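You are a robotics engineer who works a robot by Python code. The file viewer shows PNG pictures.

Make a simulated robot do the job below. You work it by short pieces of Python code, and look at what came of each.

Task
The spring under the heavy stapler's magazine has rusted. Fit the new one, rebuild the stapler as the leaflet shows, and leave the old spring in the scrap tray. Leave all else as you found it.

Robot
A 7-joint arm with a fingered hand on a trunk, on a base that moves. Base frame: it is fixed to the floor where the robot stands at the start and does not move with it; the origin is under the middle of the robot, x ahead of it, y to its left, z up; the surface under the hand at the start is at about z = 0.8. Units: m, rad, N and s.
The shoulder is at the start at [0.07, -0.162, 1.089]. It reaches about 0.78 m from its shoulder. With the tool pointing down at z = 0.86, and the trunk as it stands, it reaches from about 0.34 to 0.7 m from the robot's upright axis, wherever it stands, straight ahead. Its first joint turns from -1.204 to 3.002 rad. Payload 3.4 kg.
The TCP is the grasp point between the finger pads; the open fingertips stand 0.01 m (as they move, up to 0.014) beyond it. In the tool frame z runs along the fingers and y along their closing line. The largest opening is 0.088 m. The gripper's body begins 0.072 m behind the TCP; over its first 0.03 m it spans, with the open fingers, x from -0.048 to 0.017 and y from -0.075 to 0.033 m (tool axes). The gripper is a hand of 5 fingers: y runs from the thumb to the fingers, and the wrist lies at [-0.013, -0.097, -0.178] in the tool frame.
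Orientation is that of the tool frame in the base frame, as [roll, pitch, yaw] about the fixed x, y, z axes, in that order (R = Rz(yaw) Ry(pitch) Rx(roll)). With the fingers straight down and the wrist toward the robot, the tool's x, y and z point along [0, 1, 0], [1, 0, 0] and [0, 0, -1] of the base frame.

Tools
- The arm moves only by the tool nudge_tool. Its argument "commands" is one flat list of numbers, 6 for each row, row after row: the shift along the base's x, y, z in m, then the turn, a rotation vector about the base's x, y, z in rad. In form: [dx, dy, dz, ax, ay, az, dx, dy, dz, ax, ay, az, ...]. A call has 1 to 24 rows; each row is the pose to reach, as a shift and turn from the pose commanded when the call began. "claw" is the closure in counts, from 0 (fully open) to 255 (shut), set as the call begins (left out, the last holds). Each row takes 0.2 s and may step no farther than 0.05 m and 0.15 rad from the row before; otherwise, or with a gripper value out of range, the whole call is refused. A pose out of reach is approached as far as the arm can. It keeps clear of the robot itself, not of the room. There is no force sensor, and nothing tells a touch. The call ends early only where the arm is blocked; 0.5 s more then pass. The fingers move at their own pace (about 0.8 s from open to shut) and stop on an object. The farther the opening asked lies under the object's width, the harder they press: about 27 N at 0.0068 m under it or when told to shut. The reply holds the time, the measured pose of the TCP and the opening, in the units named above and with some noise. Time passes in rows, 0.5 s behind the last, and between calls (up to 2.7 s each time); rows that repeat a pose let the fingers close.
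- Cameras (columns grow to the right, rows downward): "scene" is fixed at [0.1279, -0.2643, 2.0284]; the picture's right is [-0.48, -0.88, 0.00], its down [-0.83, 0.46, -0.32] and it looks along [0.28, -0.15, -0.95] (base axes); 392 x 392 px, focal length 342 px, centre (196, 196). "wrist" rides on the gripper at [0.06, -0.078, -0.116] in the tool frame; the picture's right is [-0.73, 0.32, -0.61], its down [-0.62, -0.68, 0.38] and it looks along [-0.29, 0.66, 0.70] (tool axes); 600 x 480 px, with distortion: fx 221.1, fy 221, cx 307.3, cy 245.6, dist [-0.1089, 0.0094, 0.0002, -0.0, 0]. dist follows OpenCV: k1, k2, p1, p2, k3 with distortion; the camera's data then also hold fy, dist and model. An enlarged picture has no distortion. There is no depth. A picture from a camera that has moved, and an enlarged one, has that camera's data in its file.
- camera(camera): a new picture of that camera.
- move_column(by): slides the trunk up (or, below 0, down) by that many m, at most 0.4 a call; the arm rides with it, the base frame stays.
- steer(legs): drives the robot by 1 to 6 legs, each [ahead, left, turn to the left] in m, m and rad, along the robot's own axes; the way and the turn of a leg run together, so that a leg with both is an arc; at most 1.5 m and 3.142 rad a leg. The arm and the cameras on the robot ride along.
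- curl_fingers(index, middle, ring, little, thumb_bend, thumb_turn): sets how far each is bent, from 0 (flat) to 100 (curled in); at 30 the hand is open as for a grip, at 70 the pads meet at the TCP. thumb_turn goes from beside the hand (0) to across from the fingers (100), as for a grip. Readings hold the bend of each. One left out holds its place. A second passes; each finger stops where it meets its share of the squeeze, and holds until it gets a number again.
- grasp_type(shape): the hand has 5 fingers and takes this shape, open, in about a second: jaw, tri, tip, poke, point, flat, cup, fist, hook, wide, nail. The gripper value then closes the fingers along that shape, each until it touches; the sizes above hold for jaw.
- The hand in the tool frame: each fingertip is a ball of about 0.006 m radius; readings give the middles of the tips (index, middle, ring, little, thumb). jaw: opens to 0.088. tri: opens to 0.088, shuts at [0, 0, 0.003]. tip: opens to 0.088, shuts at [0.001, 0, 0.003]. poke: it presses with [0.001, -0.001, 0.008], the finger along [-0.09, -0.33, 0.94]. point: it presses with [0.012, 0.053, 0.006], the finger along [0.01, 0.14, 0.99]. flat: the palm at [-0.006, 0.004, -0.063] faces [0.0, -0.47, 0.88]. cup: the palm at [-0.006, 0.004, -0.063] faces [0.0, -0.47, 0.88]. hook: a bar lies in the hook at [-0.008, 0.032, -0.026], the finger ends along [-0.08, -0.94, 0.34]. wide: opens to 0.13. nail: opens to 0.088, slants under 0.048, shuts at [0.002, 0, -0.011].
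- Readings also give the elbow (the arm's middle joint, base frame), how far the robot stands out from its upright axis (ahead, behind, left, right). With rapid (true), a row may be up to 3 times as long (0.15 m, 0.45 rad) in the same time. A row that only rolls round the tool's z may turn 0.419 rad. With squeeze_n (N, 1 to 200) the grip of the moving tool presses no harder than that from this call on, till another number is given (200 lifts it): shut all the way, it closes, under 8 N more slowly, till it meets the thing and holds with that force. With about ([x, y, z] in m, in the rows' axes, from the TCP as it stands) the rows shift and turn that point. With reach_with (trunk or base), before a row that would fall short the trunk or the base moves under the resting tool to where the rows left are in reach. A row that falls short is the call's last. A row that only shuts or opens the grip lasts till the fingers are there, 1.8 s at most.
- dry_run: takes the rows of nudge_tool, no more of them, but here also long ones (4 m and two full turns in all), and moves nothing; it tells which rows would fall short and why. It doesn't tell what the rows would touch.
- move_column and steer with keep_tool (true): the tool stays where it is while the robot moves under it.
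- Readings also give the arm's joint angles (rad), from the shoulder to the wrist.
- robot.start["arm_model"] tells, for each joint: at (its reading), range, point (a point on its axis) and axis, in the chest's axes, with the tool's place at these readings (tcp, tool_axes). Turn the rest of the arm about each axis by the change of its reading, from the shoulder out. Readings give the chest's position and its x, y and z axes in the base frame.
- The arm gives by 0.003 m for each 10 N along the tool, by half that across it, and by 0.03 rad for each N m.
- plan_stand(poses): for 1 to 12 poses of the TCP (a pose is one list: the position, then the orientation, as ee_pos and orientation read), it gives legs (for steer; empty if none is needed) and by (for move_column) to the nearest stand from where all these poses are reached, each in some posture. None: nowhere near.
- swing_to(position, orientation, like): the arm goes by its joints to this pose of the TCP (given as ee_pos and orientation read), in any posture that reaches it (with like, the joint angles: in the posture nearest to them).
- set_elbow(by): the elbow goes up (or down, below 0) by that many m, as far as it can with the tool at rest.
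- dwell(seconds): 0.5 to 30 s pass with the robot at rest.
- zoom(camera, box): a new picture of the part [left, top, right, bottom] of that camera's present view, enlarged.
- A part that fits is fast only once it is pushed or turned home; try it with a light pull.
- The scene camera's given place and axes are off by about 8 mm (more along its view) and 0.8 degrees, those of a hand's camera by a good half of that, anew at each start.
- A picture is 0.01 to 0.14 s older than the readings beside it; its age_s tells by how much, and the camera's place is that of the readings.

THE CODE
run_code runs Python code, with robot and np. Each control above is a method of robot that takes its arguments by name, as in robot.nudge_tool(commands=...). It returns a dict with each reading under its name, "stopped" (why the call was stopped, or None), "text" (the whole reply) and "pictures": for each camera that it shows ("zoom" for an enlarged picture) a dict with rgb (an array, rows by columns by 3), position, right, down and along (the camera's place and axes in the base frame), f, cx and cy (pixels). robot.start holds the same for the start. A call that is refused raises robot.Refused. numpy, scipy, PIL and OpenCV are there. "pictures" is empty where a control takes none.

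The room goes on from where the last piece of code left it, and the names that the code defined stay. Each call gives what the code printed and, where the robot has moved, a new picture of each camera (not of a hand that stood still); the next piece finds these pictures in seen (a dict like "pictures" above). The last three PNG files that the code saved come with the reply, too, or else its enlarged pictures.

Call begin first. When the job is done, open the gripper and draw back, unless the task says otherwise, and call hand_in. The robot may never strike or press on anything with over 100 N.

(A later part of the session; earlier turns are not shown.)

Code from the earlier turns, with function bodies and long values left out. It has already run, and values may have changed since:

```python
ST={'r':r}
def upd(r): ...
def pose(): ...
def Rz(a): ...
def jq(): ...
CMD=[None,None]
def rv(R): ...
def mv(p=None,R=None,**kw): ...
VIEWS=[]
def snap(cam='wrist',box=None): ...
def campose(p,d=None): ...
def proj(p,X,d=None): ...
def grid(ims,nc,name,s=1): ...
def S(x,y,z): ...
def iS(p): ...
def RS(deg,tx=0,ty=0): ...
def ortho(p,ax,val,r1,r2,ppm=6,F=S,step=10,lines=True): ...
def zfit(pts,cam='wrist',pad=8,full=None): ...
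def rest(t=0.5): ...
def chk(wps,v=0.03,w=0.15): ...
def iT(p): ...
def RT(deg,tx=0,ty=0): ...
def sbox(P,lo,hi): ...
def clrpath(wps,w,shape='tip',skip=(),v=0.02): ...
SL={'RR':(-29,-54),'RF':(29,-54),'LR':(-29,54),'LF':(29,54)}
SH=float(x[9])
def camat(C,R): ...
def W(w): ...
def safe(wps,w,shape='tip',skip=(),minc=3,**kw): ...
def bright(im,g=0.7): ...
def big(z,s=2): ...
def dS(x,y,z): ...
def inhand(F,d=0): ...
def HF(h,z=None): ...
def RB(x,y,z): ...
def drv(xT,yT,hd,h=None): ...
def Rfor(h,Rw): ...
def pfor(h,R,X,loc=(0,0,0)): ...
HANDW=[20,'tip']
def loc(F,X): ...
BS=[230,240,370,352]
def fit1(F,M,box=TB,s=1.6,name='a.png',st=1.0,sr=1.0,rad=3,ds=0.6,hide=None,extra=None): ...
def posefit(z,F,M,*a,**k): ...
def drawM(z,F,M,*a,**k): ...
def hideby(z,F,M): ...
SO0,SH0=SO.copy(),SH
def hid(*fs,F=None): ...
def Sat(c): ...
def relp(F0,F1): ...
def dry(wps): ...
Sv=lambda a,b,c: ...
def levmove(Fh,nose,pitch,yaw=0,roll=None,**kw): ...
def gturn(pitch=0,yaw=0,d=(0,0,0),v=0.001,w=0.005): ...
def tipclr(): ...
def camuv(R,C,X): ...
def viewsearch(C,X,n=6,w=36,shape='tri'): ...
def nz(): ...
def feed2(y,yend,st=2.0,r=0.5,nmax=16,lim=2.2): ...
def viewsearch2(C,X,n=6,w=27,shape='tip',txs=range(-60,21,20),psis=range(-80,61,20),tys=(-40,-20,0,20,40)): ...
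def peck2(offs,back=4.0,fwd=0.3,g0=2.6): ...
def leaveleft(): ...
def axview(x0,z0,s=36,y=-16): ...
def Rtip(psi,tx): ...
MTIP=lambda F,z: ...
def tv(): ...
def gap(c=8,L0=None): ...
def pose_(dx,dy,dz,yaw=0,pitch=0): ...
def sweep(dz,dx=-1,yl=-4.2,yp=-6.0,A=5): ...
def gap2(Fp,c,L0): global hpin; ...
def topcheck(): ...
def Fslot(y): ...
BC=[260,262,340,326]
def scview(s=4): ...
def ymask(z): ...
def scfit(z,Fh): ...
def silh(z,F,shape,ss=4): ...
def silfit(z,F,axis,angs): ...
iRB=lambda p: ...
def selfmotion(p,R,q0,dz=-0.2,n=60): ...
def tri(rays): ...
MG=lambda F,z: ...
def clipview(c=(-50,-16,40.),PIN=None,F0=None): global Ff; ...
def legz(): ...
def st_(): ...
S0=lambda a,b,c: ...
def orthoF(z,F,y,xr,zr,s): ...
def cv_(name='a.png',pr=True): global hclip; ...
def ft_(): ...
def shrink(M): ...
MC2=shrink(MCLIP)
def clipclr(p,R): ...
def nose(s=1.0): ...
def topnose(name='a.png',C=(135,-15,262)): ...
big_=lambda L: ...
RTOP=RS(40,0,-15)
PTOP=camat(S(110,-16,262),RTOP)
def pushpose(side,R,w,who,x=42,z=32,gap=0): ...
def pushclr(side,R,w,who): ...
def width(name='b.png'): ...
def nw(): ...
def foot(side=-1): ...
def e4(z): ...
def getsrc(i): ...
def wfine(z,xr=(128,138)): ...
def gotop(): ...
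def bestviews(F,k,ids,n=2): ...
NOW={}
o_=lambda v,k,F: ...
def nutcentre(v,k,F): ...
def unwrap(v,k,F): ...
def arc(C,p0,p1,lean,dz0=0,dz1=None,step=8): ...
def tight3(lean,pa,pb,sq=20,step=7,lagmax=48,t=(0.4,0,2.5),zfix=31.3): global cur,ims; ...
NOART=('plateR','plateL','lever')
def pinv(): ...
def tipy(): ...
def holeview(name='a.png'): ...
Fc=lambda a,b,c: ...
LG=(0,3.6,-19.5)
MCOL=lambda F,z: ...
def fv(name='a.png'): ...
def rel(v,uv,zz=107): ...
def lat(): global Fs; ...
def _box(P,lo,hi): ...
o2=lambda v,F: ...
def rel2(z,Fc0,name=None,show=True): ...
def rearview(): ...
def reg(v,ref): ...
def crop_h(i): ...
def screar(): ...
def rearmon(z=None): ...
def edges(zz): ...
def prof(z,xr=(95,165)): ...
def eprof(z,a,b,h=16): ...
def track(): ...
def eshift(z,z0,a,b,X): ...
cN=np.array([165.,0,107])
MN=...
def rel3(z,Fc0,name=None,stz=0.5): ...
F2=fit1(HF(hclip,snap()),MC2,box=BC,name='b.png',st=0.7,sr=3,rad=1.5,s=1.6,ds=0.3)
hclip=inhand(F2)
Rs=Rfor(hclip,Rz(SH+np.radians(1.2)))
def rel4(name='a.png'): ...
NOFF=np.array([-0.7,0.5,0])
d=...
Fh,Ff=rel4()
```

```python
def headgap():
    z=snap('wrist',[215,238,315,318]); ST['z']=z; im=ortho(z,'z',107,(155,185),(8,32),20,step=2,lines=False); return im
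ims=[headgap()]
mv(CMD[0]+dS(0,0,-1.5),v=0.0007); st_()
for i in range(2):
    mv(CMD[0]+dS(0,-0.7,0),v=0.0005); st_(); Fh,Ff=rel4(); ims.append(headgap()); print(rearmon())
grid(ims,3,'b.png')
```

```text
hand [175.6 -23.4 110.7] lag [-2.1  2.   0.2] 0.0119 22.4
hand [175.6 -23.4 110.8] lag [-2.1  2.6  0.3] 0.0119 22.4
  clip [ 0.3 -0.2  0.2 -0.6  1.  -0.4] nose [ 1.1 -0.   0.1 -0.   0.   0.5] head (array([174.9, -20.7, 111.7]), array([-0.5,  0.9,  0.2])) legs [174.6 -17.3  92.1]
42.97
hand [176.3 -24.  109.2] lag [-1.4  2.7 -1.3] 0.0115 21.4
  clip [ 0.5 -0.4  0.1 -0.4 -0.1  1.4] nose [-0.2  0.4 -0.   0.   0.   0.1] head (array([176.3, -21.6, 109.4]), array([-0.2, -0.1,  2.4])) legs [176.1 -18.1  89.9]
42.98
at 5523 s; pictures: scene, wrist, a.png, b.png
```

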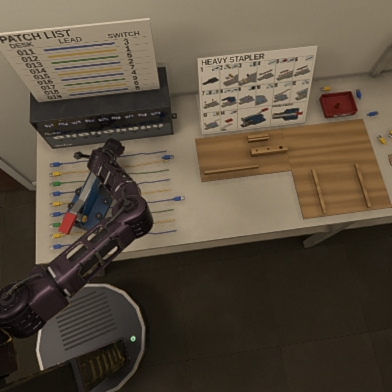

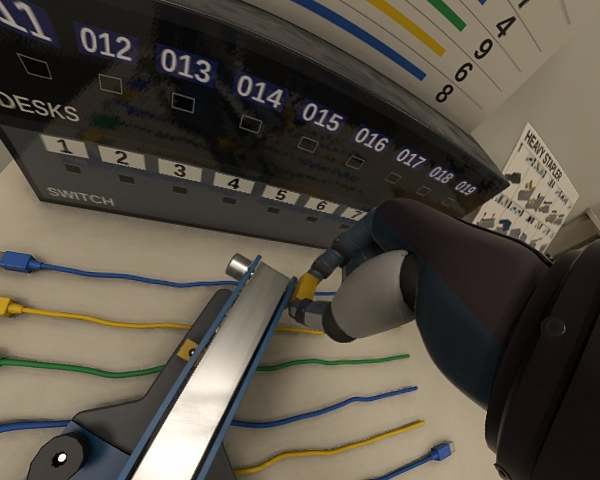

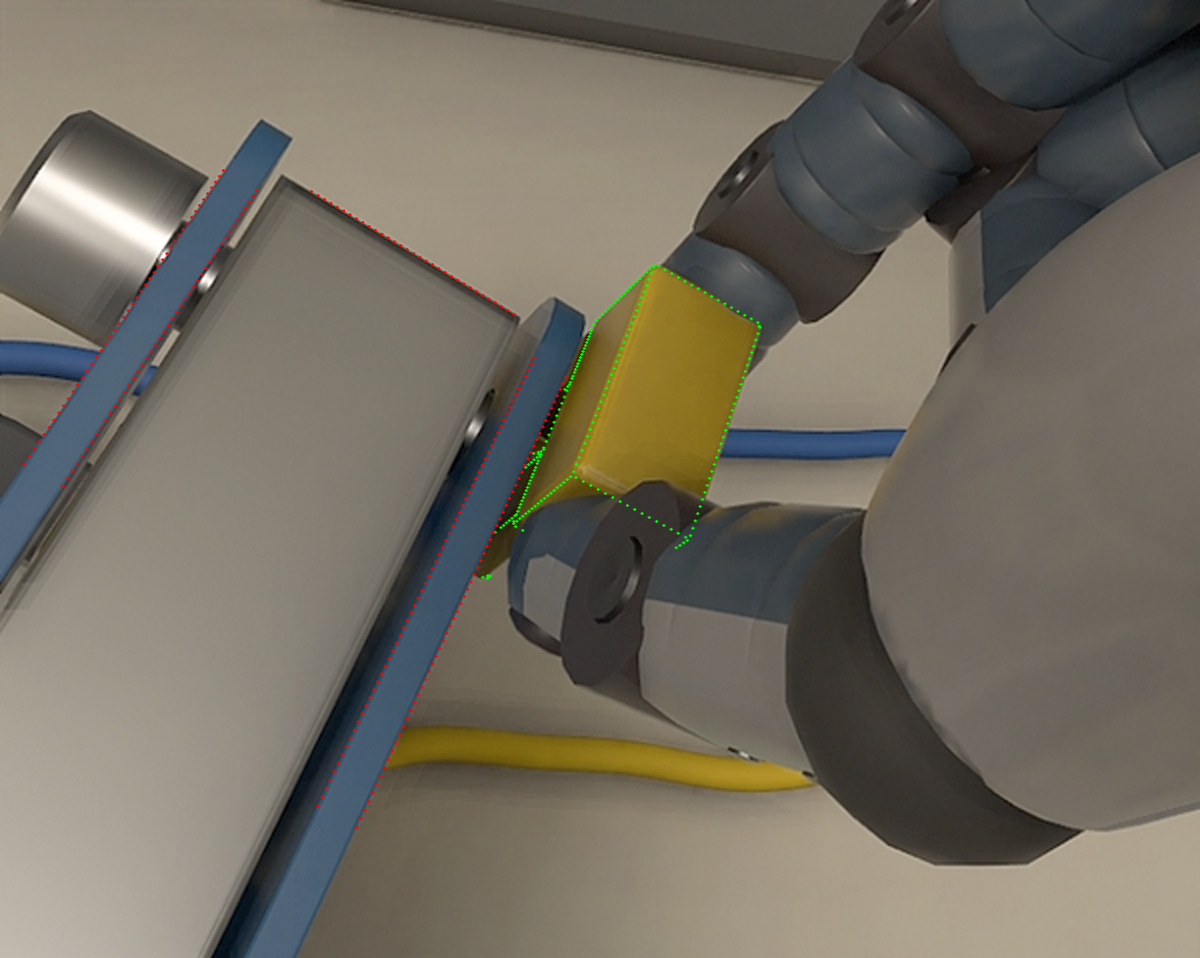

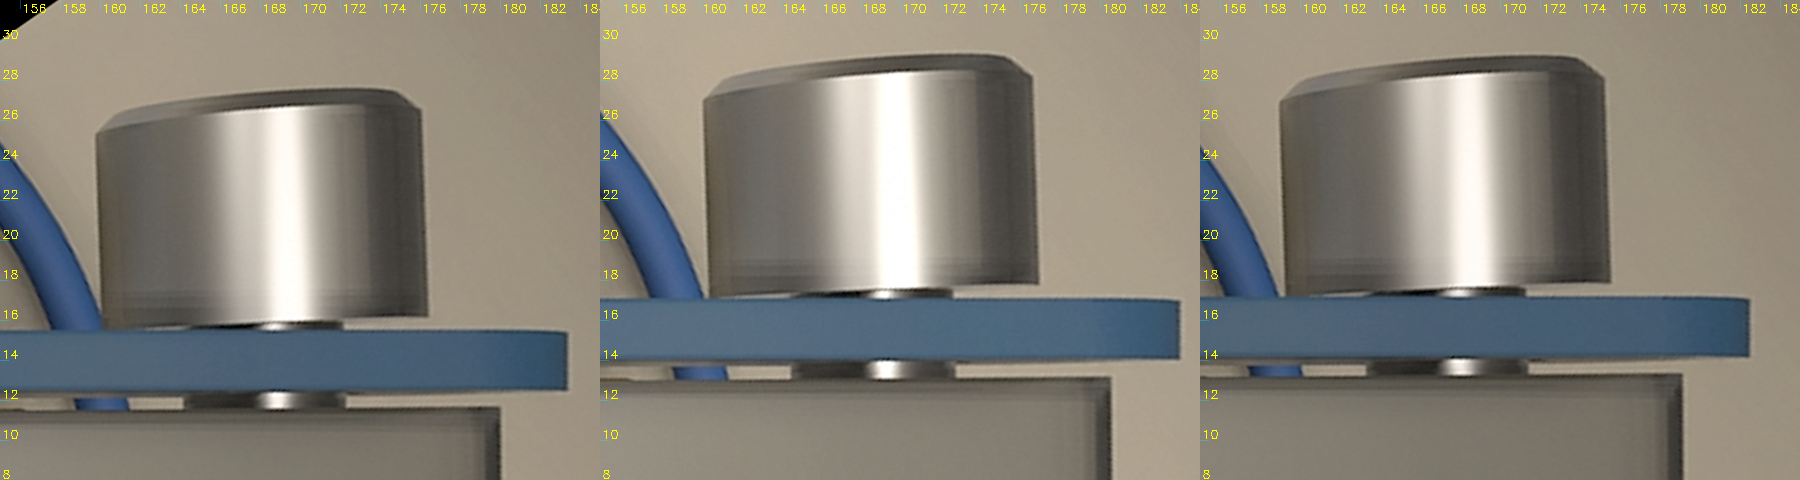

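```python
for i in range(4):
    mv(CMD[0]+dS(0,0.1,-1.2),v=0.0006); e=st_(); ft_()
    z=snap('wrist',BS); Fh,Ff=rel3(z,HF(hclip,z),'a.png',stz=2.5); print('    rear',rearmon())
    if e[2]>2.0: break
```

```text
hand [175.5 -24.4 109. ] lag [-2.1  2.3 -0.3] 0.0115 21.4
    tips [0.0016, 0.01, 0.0033] [0.0, -0.0114, 0.0018]
  clip [-0.2  0.2  1.2  1.4  1.  -0.8] nose [ 0.6 -0.2  0.  -0.   0.   0.1] head (array([175.2, -21. , 110.2]), array([1.4, 1. , 0.1])) legs [174.8 -16.9  90.8]
    rear 42.96
hand [176.1 -23.6 108.2] lag [-1.6  3.   0.1] 0.0115 21.4
    tips [0.0016, 0.01, 0.0033] [0.0, -0.0114, 0.0018]
  clip [-0.1  0.   1.   0.3  1.  -0.2] nose [ 0.7 -0.3  0.1 -0.   0.   0.3] head (array([174.9, -20.8, 109.3]), array([0.4, 1.1, 0.6])) legs [174.5 -17.1  89.8]
    rear 43.02
hand [176.7 -24.4 106.5] lag [-1.   2.  -0.4] 0.0114 21.4
    tips [0.0016, 0.01, 0.0033] [0.0, -0.0114, 0.0018]
  clip [-0.3 -0.4  1.2 -0.8  1.   0.4] nose [ 0.8 -0.7  0.1 -0.   0.   0.4] head (array([175.1, -21.2, 107.7]), array([-0.6,  0.9,  1.2])) legs [174.7 -17.8  88.2]
    rear 43.15
hand [175.5 -24.8 107.2] lag [-2.1  1.5  1.5] 0.0114 21.4
    tips [0.0013, 0.0092, 0.004] [0.0005, -0.0122, 0.0019]
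  clip [-0.6 -0.5  1.4 -1.3  0.7  1. ] nose [ 0.9 -0.4  0.1 -0.   0.   0.3] head (array([174.4, -21.8, 108.4]), array([-1.1,  0.7,  1.8])) legs [174.1 -18.6  88.8]
    rear 43.24
at 5529 s; pictures: scene, wrist, a.png
```

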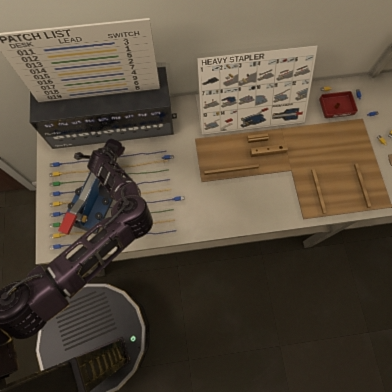

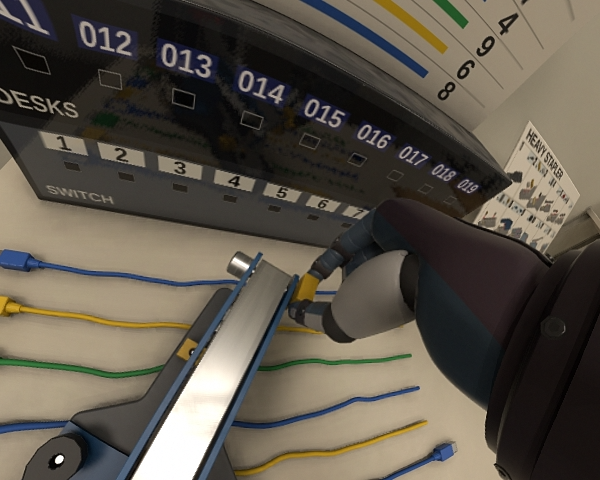

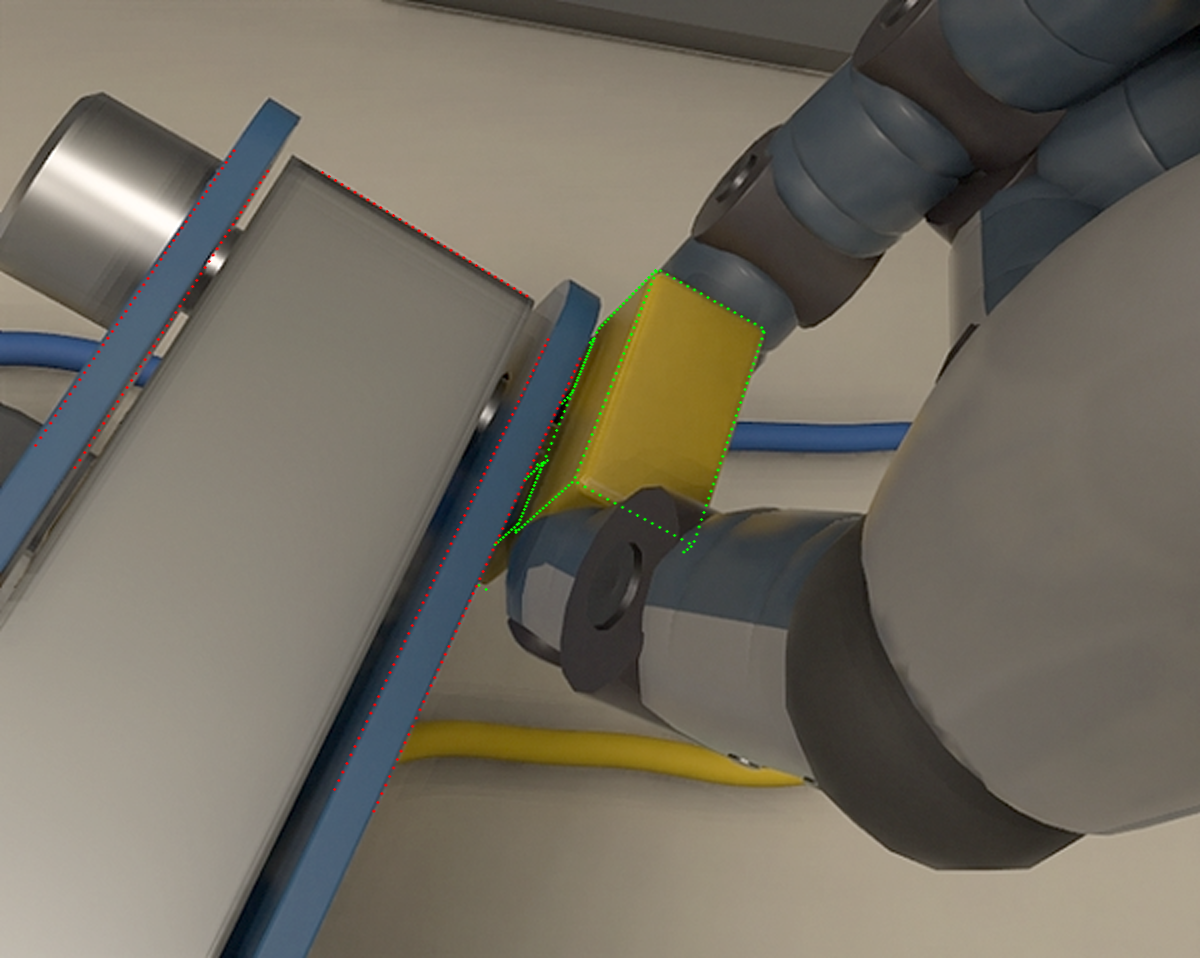

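```python
mv(CMD[0]+dS(0,0,-1.2),v=0.0012); e=st_()
z=snap('wrist',BS); Fh,Ff=rel3(z,HF(hclip,z),None,stz=2.5); print('    rear',rearmon())
mv(claw=W(30),hold=2); HANDW[0]=30; st_()
z=snap('wrist',BS); Fh,Ff=rel3(z,Fh,'a.png',stz=2.5); print('    rear',rearmon(),wfine(snap('wrist',[200,235,320,331]),(150,160)))
```

```text
hand [175.6 -24.6 106.8] lag [-2.1  1.7  2.4] 0.0115 21.4
  clip [-0.5 -0.5  1.6 -1.2  0.7  0.8] nose [ 0.8 -0.3  0.1 -0.   0.   0.4] head (array([174.6, -21.8, 108.2]), array([-0.9,  0.6,  1.5])) legs [174.3 -18.5  88.6]
    rear 43.32
hand [177.8 -23.6 103.8] lag [ 0.2  2.7 -0.7] 0.0293 42.5
  clip [ 0.1  0.2  0.7  1.9  0.7 -0.7] nose [ 1.5 -0.4  0.1 -0.   0.   0.4] head (array([174. , -21.4, 108.8]), array([1. , 1.3, 0.7])) legs [173.5 -17.5  89.4]
    rear 43.35 [-21.06, -17.39, -15.81, -15.17, -12.25, -11.66, -11.13, -10.22, -9.43, 11.44, 12.05, 12.32, 13.72, 16.67]
at 5531 s; pictures: scene, wrist, a.png
```

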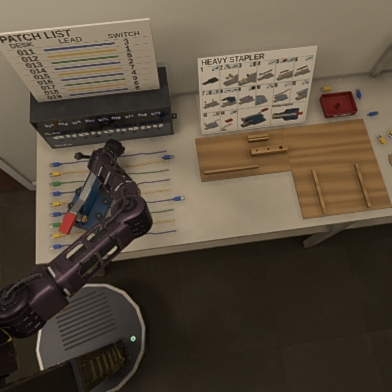

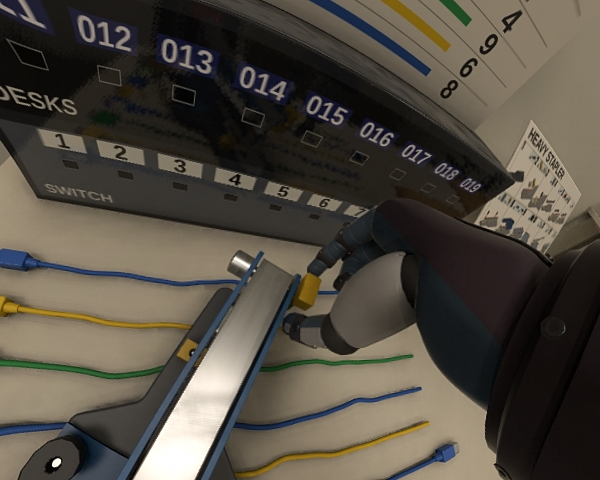

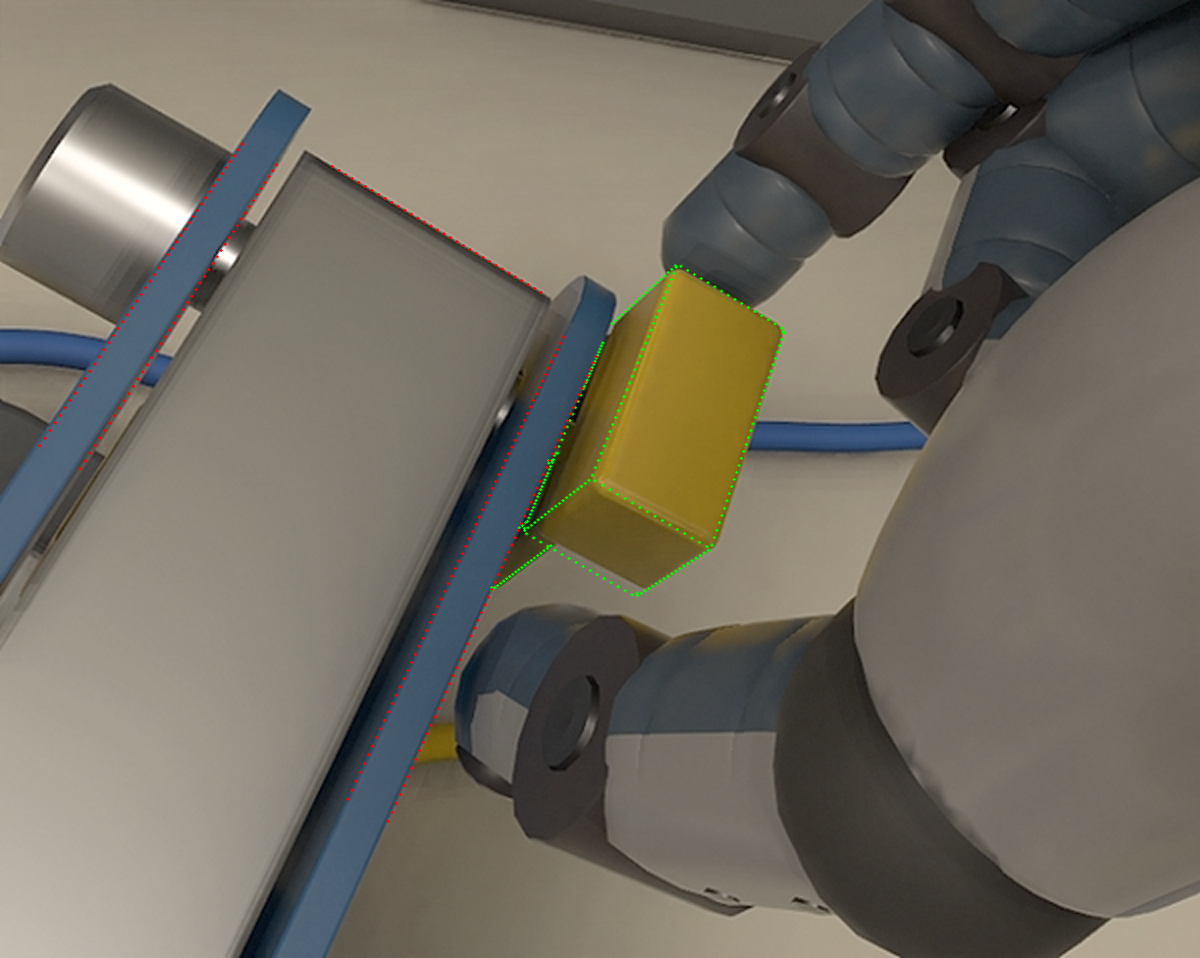

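```python
mv(CMD[0]+dS(-1.5,-3,6),v=0.002); mv(CMD[0]+dS(0,-10,32),v=0.005)
safe([(PTOP,RTOP)],30,v=0.015,minc=5); rest()
z=zfit([S(160,34,96),S(190,34,96),S(160,-30,96),S(190,-30,96)],pad=3); print(wfine(z,(150,158)),rearmon())
grid([ortho(VIEWS[2411],'z',107,(160,192),(-32,34),14,step=2),ortho(z,'z',107,(160,192),(-32,34),14,step=2)],2,'b.png')
R=RS(80,0,-40); p=camat(S(125,-145,135),R); wps=[(S(200,-60,215),RS(75,0,5)),(S(215,-100,160),R),(p,R)]; print(chk(wps),clrpath(wps,30,'tip',NOART)); safe(wps,30,'tip',NOART); rest()
def frontview():
    z=zfit([S(152,-26,73),S(199,-26,123),S(152,-26,123),S(199,-26,73)]); ST['z']=z; return orthoF(z,S,-26,(152,199),(73,123),14)
grid([orthoF(VIEWS[2413],S,-26,(152,199),(73,123),14),frontview()],2,'a.png'); print(rearmon())
```

```text
[-14.87, -11.86, -11.5, -10.49, -9.2, 11.08, 11.83, 13.47, 13.98, 16.96] 43.38
(0.217, 0.999, array([ 0.41,  1.04, -0.51,  0.99,  1.91, -0.41, -1.73])) (29.0, 'index', 'switch')
43.38
at 5540 s; pictures: scene, wrist, b.png, a.png
```

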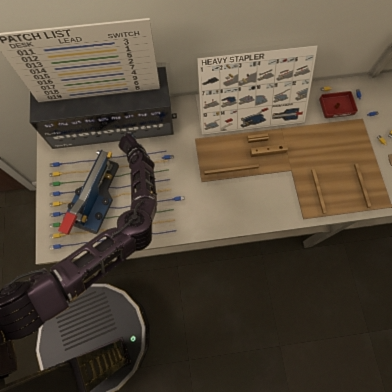

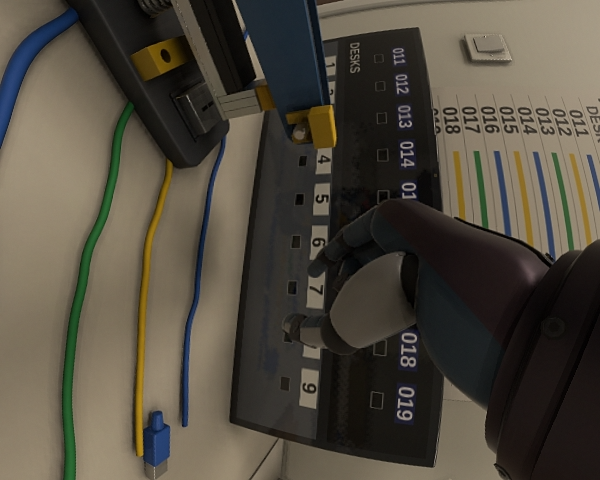

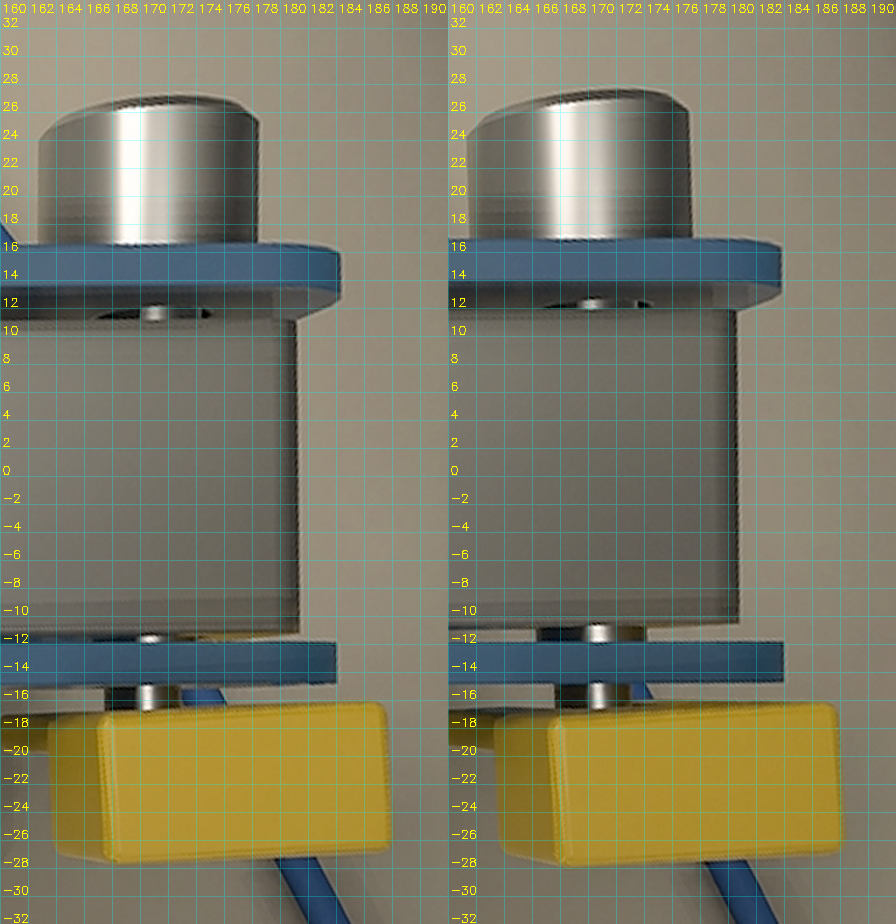

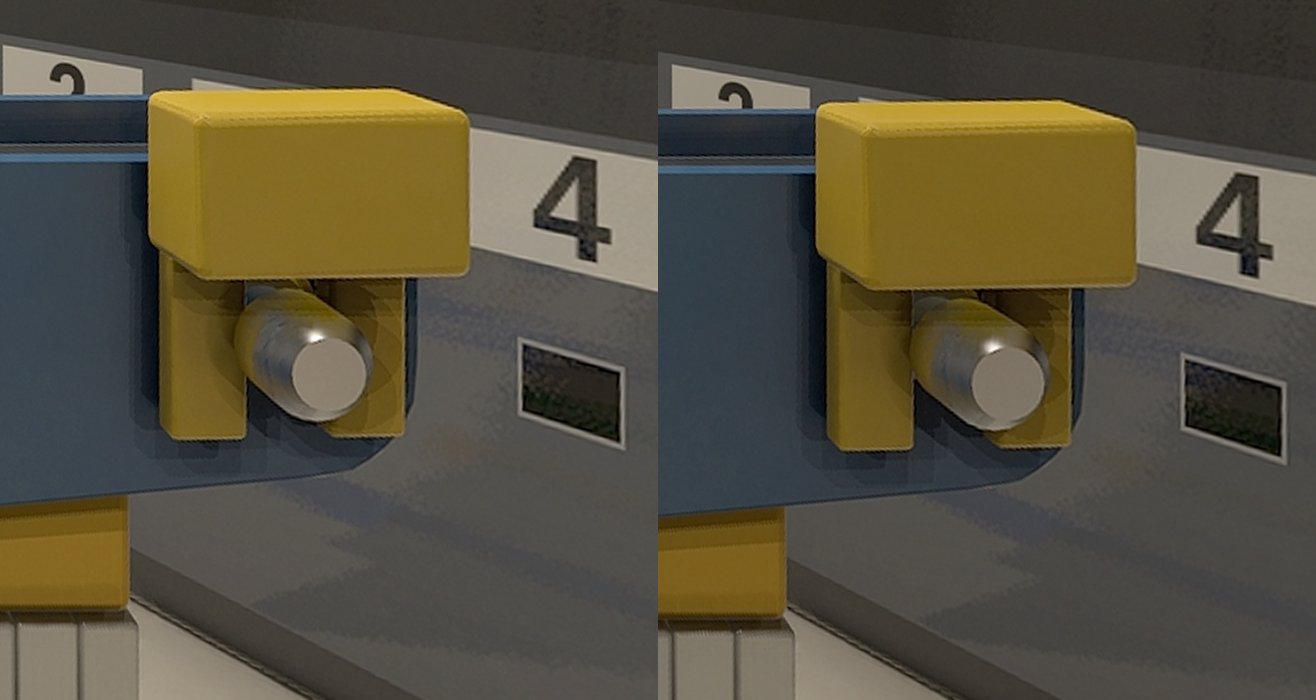

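```python
a=frontview()
for i in range(2): upd(robot.dwell(seconds=30)); print(rearmon())
b=frontview()
wps=[(S(215,-120,160),R),(S(170,-130,190),RS(40,5,0)),(RB(0.52,-0.36,1.0),RT(0,10,-15)),(RB(0.50,-0.36,1.04),RT(0,10,-15))]; print(chk(wps),clrpath(wps,30,'tip',NOART)); safe(wps,30,'tip',NOART,v=0.025)
drv(0.165,0.055,15,1.28); print(np.round(jq(),2),iS(pose()[0]))
R=RS(80,20,0); p=camat(S(-45,-226,174),R)
w=[(S(40,-170,170),RS(70,15,0)),(p,R)]; print(chk(w),clrpath(w,30),dry(w)[:30]); safe(w,30,v=0.025); rest()
c=rearview(); print(rearmon())
grid([a,b],2,'b.png',0.8); grid([orthoF(VIEWS[34],S0,-26,(-85,-38),(30,80),11),orthoF(VIEWS[2457],S,-26,(-85,-38),(30,80),11),c],3,'a.png')
```

```text
43.33
43.34
(0.504, 1.02, array([ 0.43,  1.42, -0.62,  2.01,  0.65, -0.79,  1.19])) (51.6, 'index', 'switch')
base [ 0.1705 -0.0139 -0.119 ] T [0.1636 0.05  ]
[ 1.03  1.48 -1.27  2.02  0.63 -0.75  1.29] [ 217.9056 -208.2426  265.4   ]
(0.275, 0.993, array([ 0.46,  1.17, -1.23,  1.94,  0.03, -0.17,  1.02])) (57.0, 'wrist', 'leaflet') every row is in reach
fingerti
43.39
at 5612 s; pictures: scene, wrist, b.png, a.png
```

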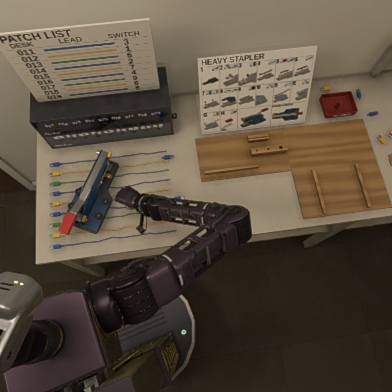

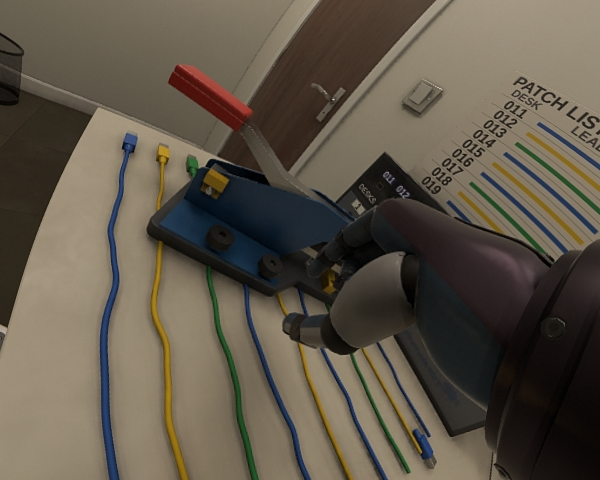

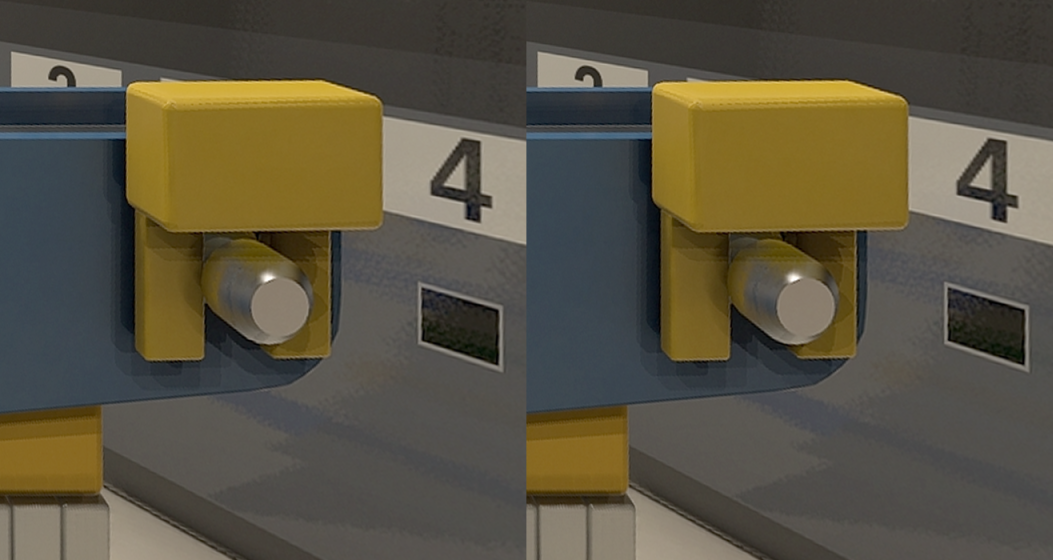

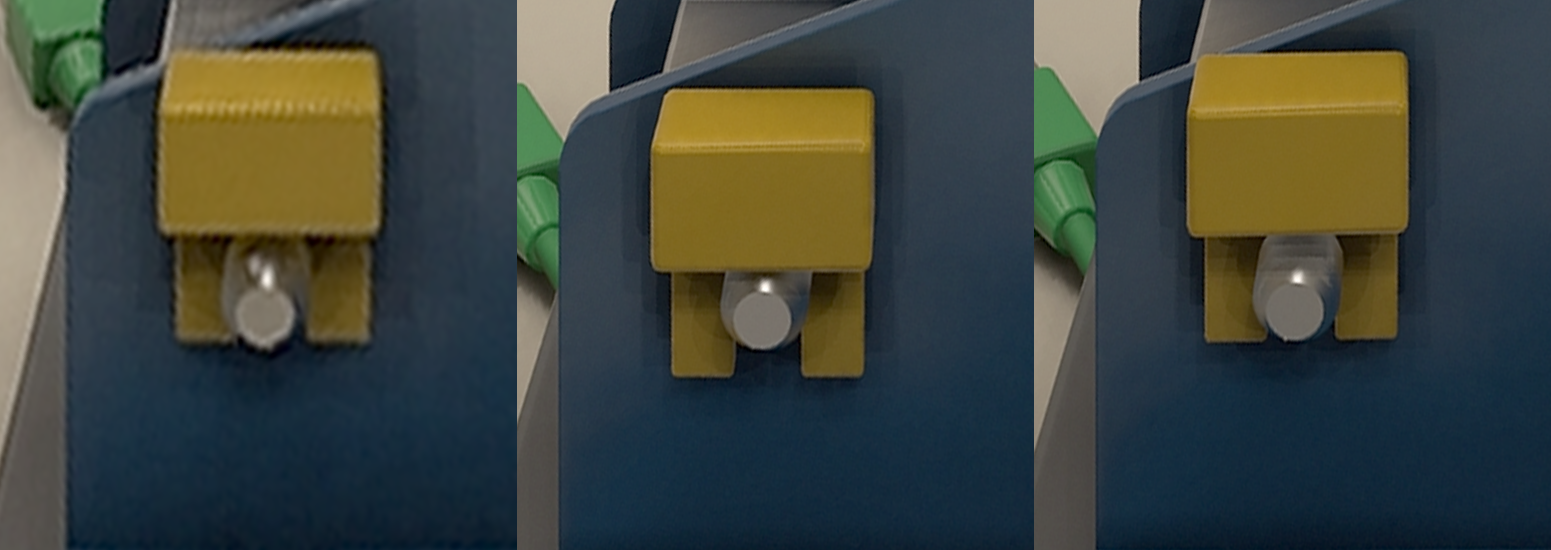

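```python
cand=[]
X=S0(120,-15,45)
for v in VIEWS[:200]:
    if v.get('cam')!='wrist' or v.get('rgb') is None: continue
    C,Rc=campose(v); d=Rz(-SH0)@(C-X)*1000; dc=Rc.T@(X-C)
    if dc[2]<=0 or np.hypot(dc[0],dc[1])/dc[2]>1.8 or d[1]>-100: continue
    uv=proj(v,X)
    if 60<uv[0]<540 and 60<uv[1]<420: cand.append((round(float(np.linalg.norm(proj(v,X+[0,0,0.001])-uv)),1),v['id'],d.round().astype(int).tolist()))
print(sorted(cand)[::-1][:8])
for C in (S(110,-215,150),S(80,-230,170)):
    o=viewsearch2(C,S(120,-15,45),n=3,w=30,psis=range(20,141,20),txs=range(-20,41,20),tys=(-40,-20,0,20)); print()
```

```text
[(2.7, 31, [-79, -198, 135]), (2.1, 28, [-77, -140, 188]), (0.8, 30, [-79, -198, 135]), (0.7, 33, [-172, -211, 129]), (0.6, 27, [-77, -140, 188]), (0.5, 139, [-129, -103, 211]), (0.5, 99, [-156, -108, 226]), (0.5, 32, [-79, -198, 135])]
(0.44, 100, 20, -40, 223, 141, (57.0, 'wrist', 'leaflet'), 0.94, [208.0, -108.0, 126.0])
(0.56, 80, 20, -20, 190, 157, (57.0, 'wrist', 'leaflet'), 1.12, [212.0, -124.0, 96.0])
(0.58, 100, 20, -20, 248, 192, (45.6, 'index', 'pinFs'), 0.98, [188.0, -103.0, 94.0])

(0.34, 80, 20, -20, 205, 189, (57.0, 'wrist', 'leaflet'), 0.9, [182.0, -139.0, 116.0])
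(0.35, 40, 20, 0, 142, 156, (53.2, 'thumb', 'table'), 0.91, [175.0, -192.0, 64.0])
(0.44, 60, 20, 0, 209, 183, (57.0, 'wrist', 'leaflet'), 1.01, [169.0, -161.0, 75.0])
at 5612 s; pictures: none, as the robot has not moved
```

```python
R=RS(80,20,-20); p=camat(S(41,-213,180),R); w=[(p,R)]; print(chk(w),clrpath(w,30),camuv(R,S(41,-213,180),S(120,-15,45))); safe(w,30,v=0.02); rest()
z=zfit([S(50,-14,-10),S(200,-14,-10),S(50,-14,120),S(200,-14,120)],pad=2)
grid([orthoF(VIEWS[31],S0,-14,(40,210),(-20,125),5),orthoF(z,S,-14,(40,210),(-20,125),5)],2,'a.png')
```

```text
(0.592, 1.0, array([ 0.59,  1.17, -1.19,  1.79, -0.15, -0.19,  1.01])) (57.0, 'wrist', 'leaflet') (np.float64(222.87641626727873), np.float64(229.16315457884315))
at 5615 s; pictures: scene, wrist, a.png
```

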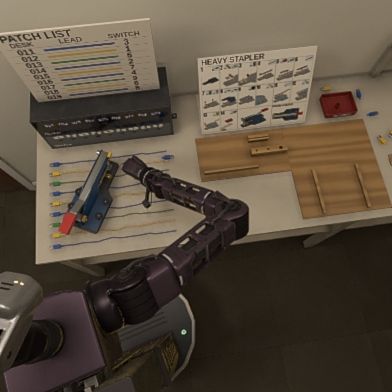

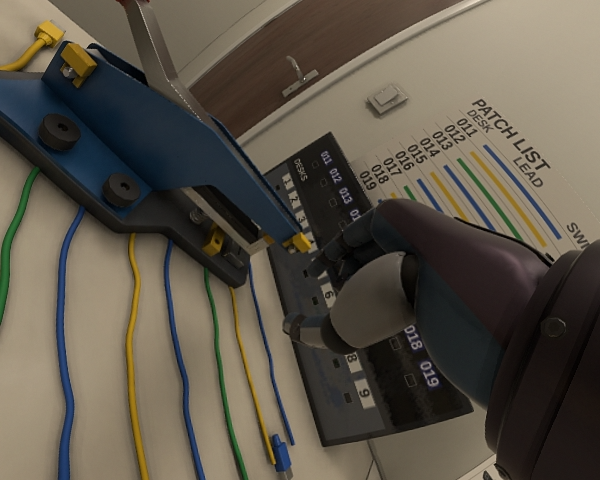

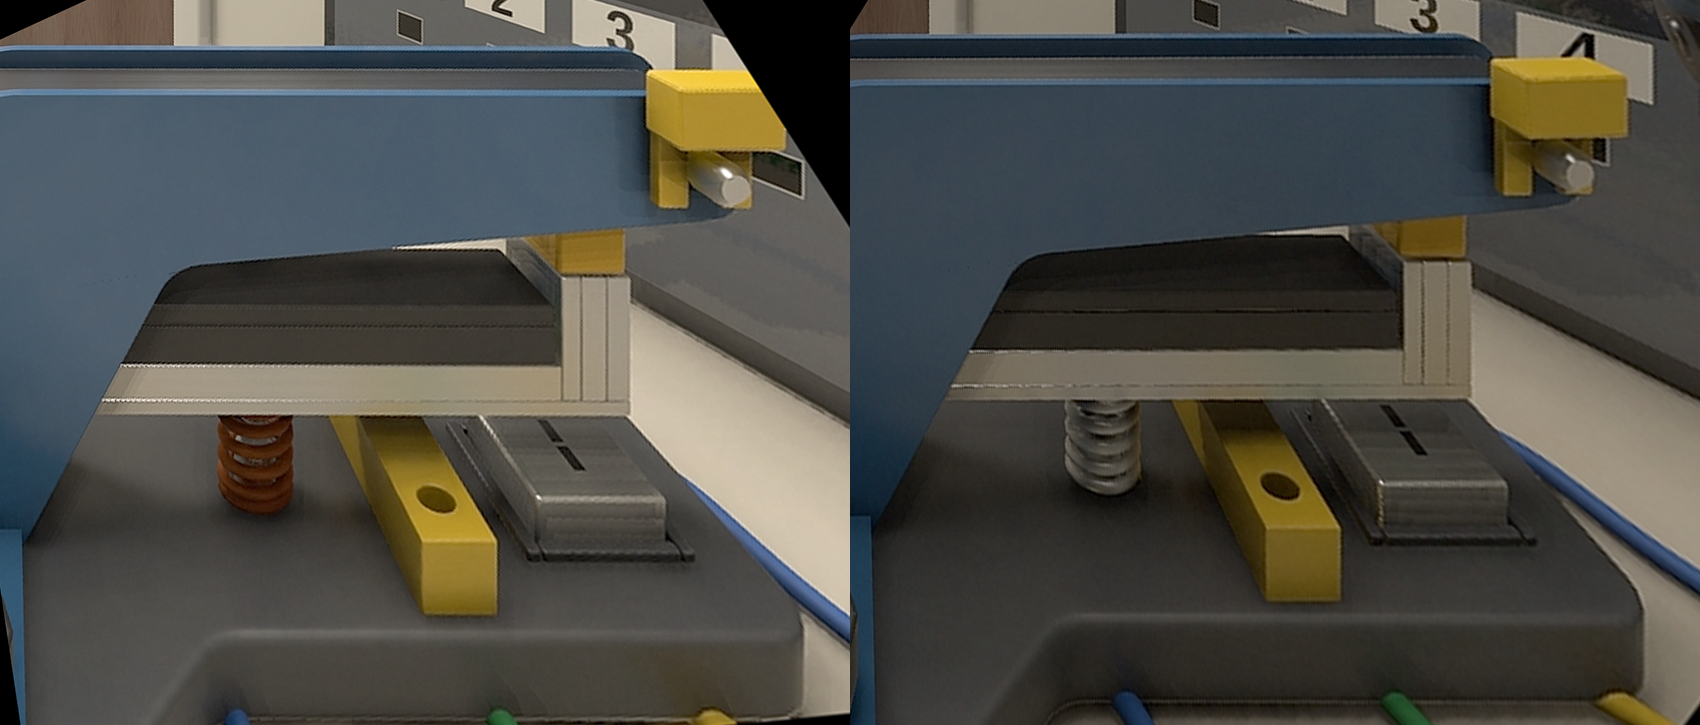

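```python
R=RS(75,0,5); w=[(S(120,-140,200),RS(75,10,-5)),(camat(S(20,-10,320),R),R)]
print(chk(w),clrpath(w,30,skip=NOART),dry(w)[:30]); safe(w,30,v=0.025,skip=NOART); rest()
ims=[];old_=[]
for k in SL:
    z=zfit([S(*SL[k],36)],pad=18); print(k,nutcentre(z,k,S),'| before',nutcentre(NOW[k],k,S)[1]); ims.append(o_(z,k,S)); old_.append(o_(NOW[k],k,S))
grid(old_+ims,4,'a.png',0.9); print(rearmon())
```

```text
(0.511, 1.056, array([ 1.26,  0.67, -1.45,  1.53,  1.21, -0.87,  0.36])) (57.0, 'wrist', 'leaflet') every row is in reach
fingerti
RR (array([-30.0436, -53.7235,  36.5293]), np.float64(4.8)) | before 14.3
RF (array([ 28.0266, -53.9647,  36.2683]), np.float64(0.5)) | before -0.7
LR (array([-29.9416,  54.5407,  36.1832]), np.float64(4.7)) | before 1.0
LF (array([28.2318, 54.2877, 36.252 ]), np.float64(-3.8)) | before -4.9
43.39
at 5619 s; pictures: scene, wrist, a.png
```

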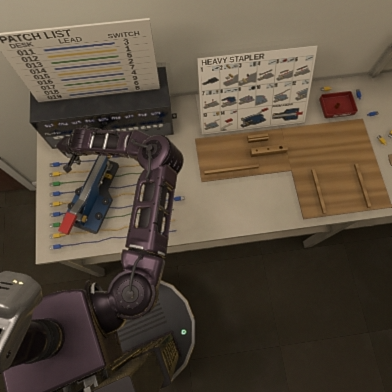

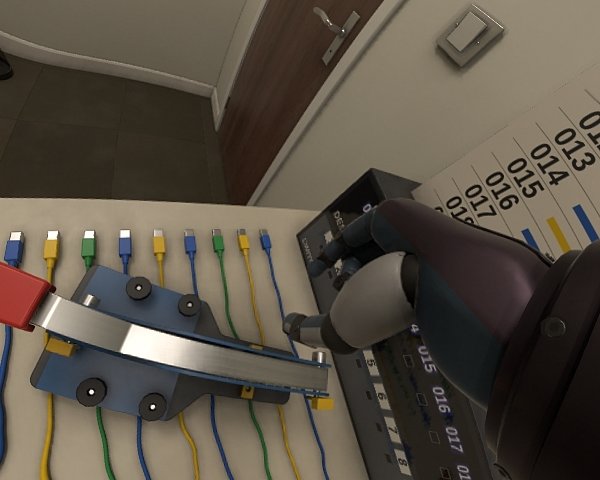

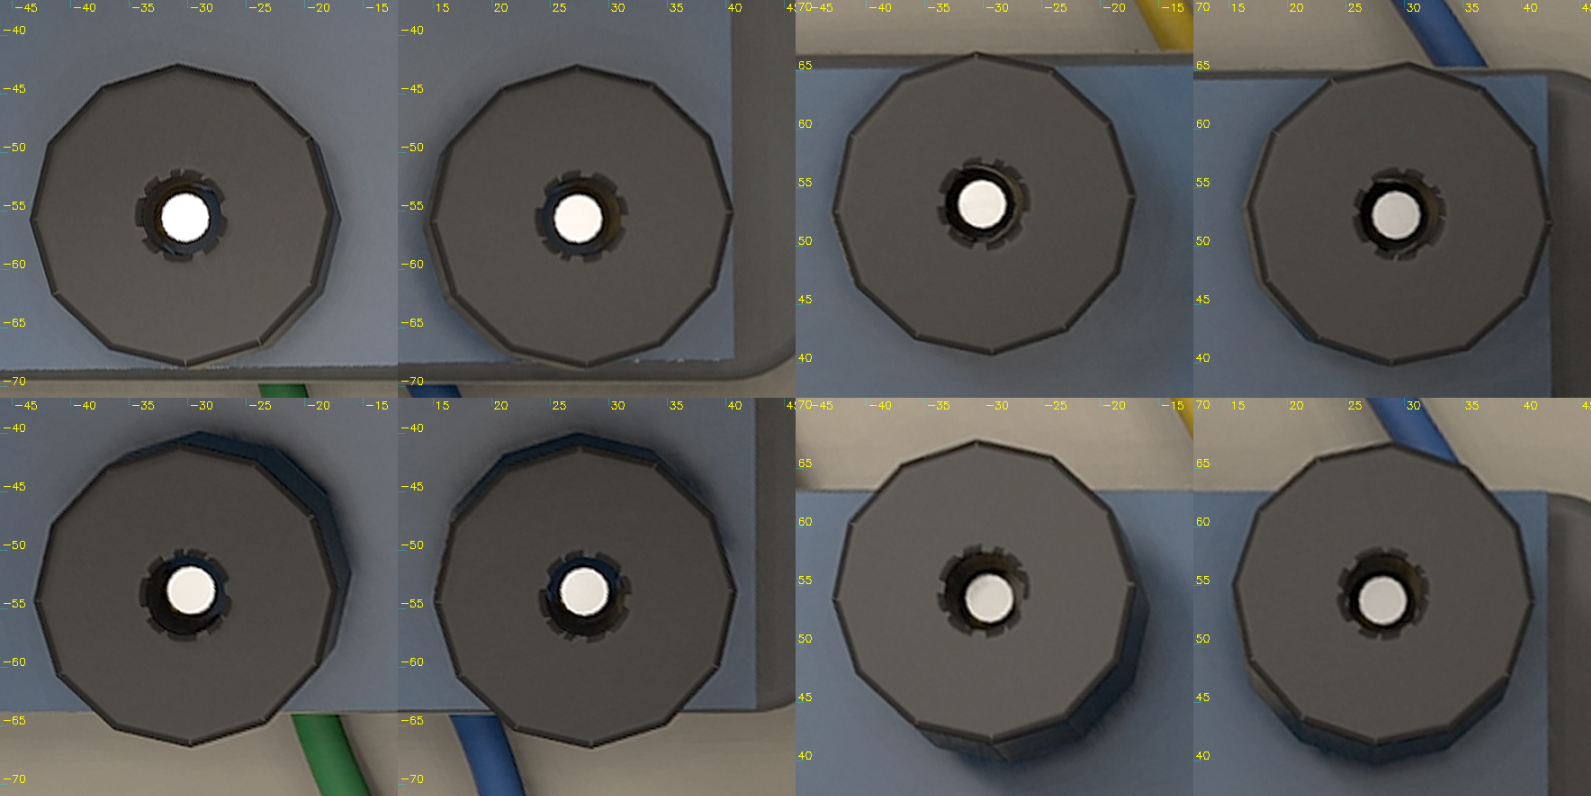

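```python
w=[(S(60,-60,240),RS(60,0,0)),(RB(0.47,-0.36,1.03),RT(5,5,-15))]; print(chk(w),clrpath(w,30,skip=NOART)); safe(w,30,v=0.025,skip=NOART)
mv(claw=0,sq=200,hold=3); HANDW[0]=88
drv(0.03,-0.10,15); upd(robot.dwell(seconds=5)); print(iT(pose()[0]),ST['r']['grip_width'],rearmon())
a=snap('scene',[45,140,145,240]); b=snap('scene',[305,75,375,145]); grid([bright(a['rgb']),bright(b['rgb'])],2,'a.png',2)
f=snap(); X=S(176,-24,98); print(proj(f,X))
z=zfit([S(152,-26,73),S(199,-26,123),S(152,-26,123),S(199,-26,73)],full=f); print(iS(campose(z)[0])); grid([orthoF(z,S,-26,(152,199),(73,123),12)],1,'b.png')
```

```text
(0.342, 1.141, array([ 1.  ,  1.53, -1.39,  2.07,  0.43, -0.68,  1.35])) (57.0, 'wrist', 'leaflet')
base [-0.0114 -0.108  -0.127 ] T [ 0.0293 -0.1046]
[ 575.0812 -326.1864  230.1   ] 0.0755 43.42
[133.1172 118.0001]
[  33.2715 -433.7228  323.0931]
at 5637 s; pictures: scene, wrist, a.png, b.png
```

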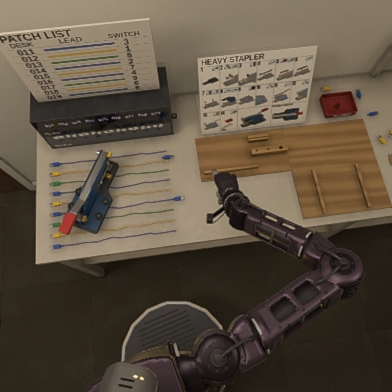

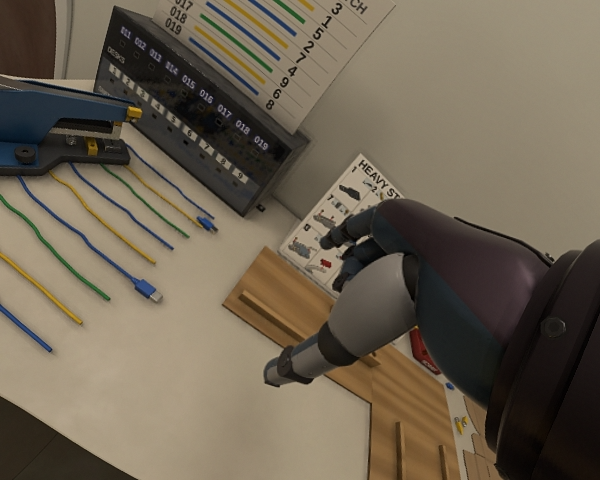

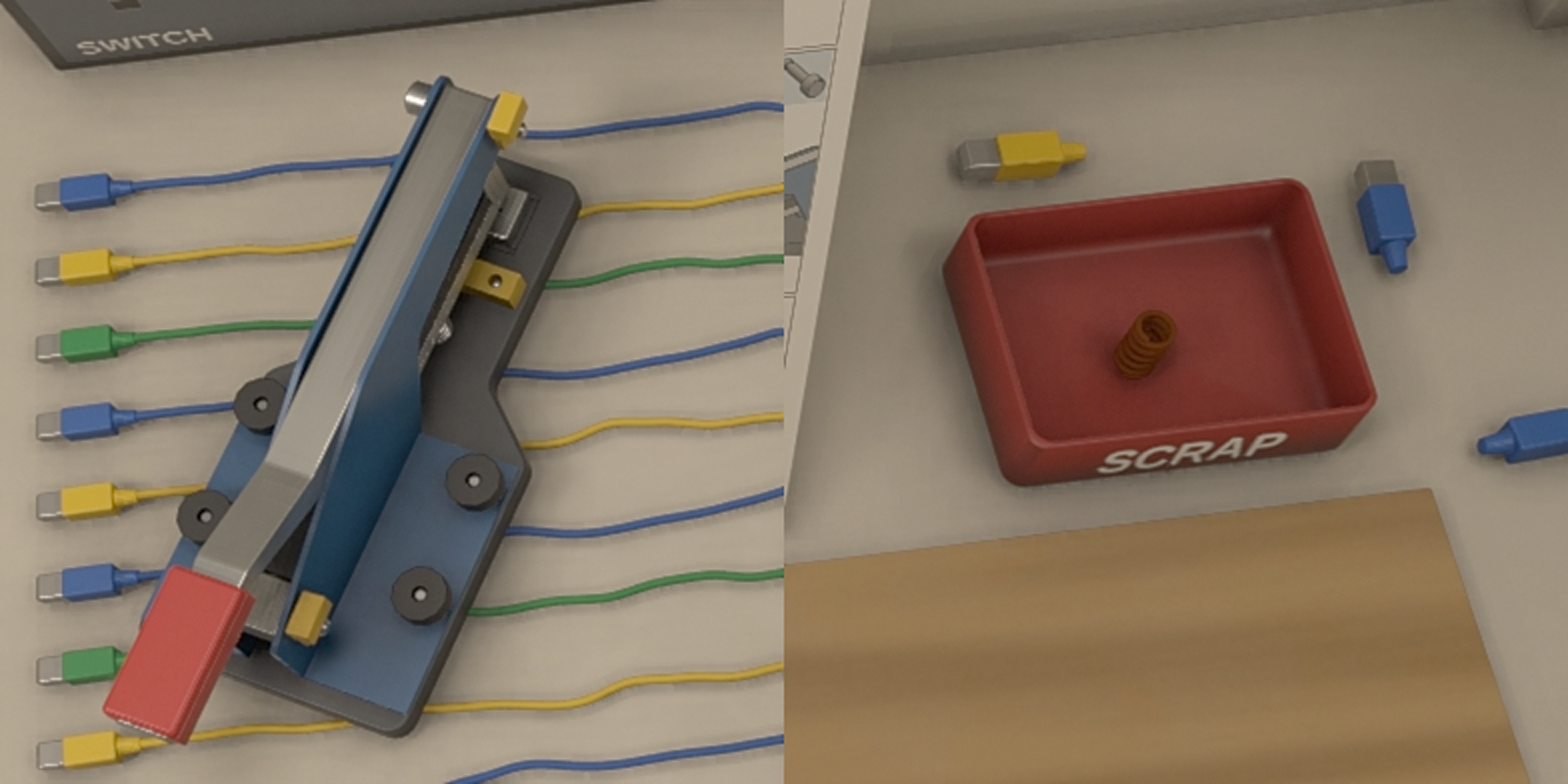

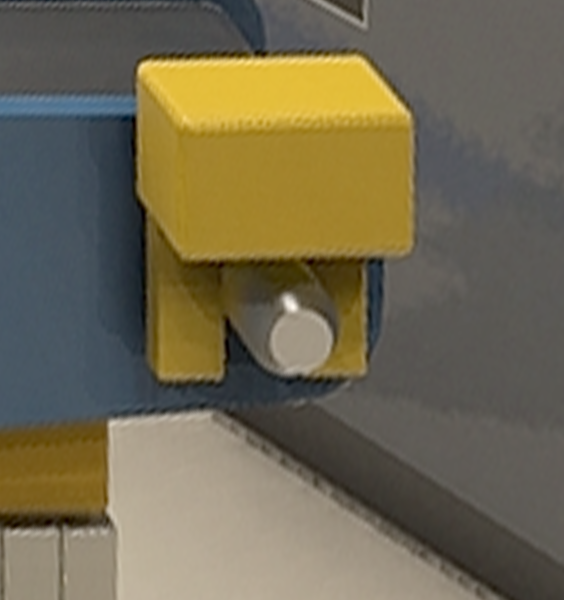

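Request:
hand_in()

```text
Handed in.
```

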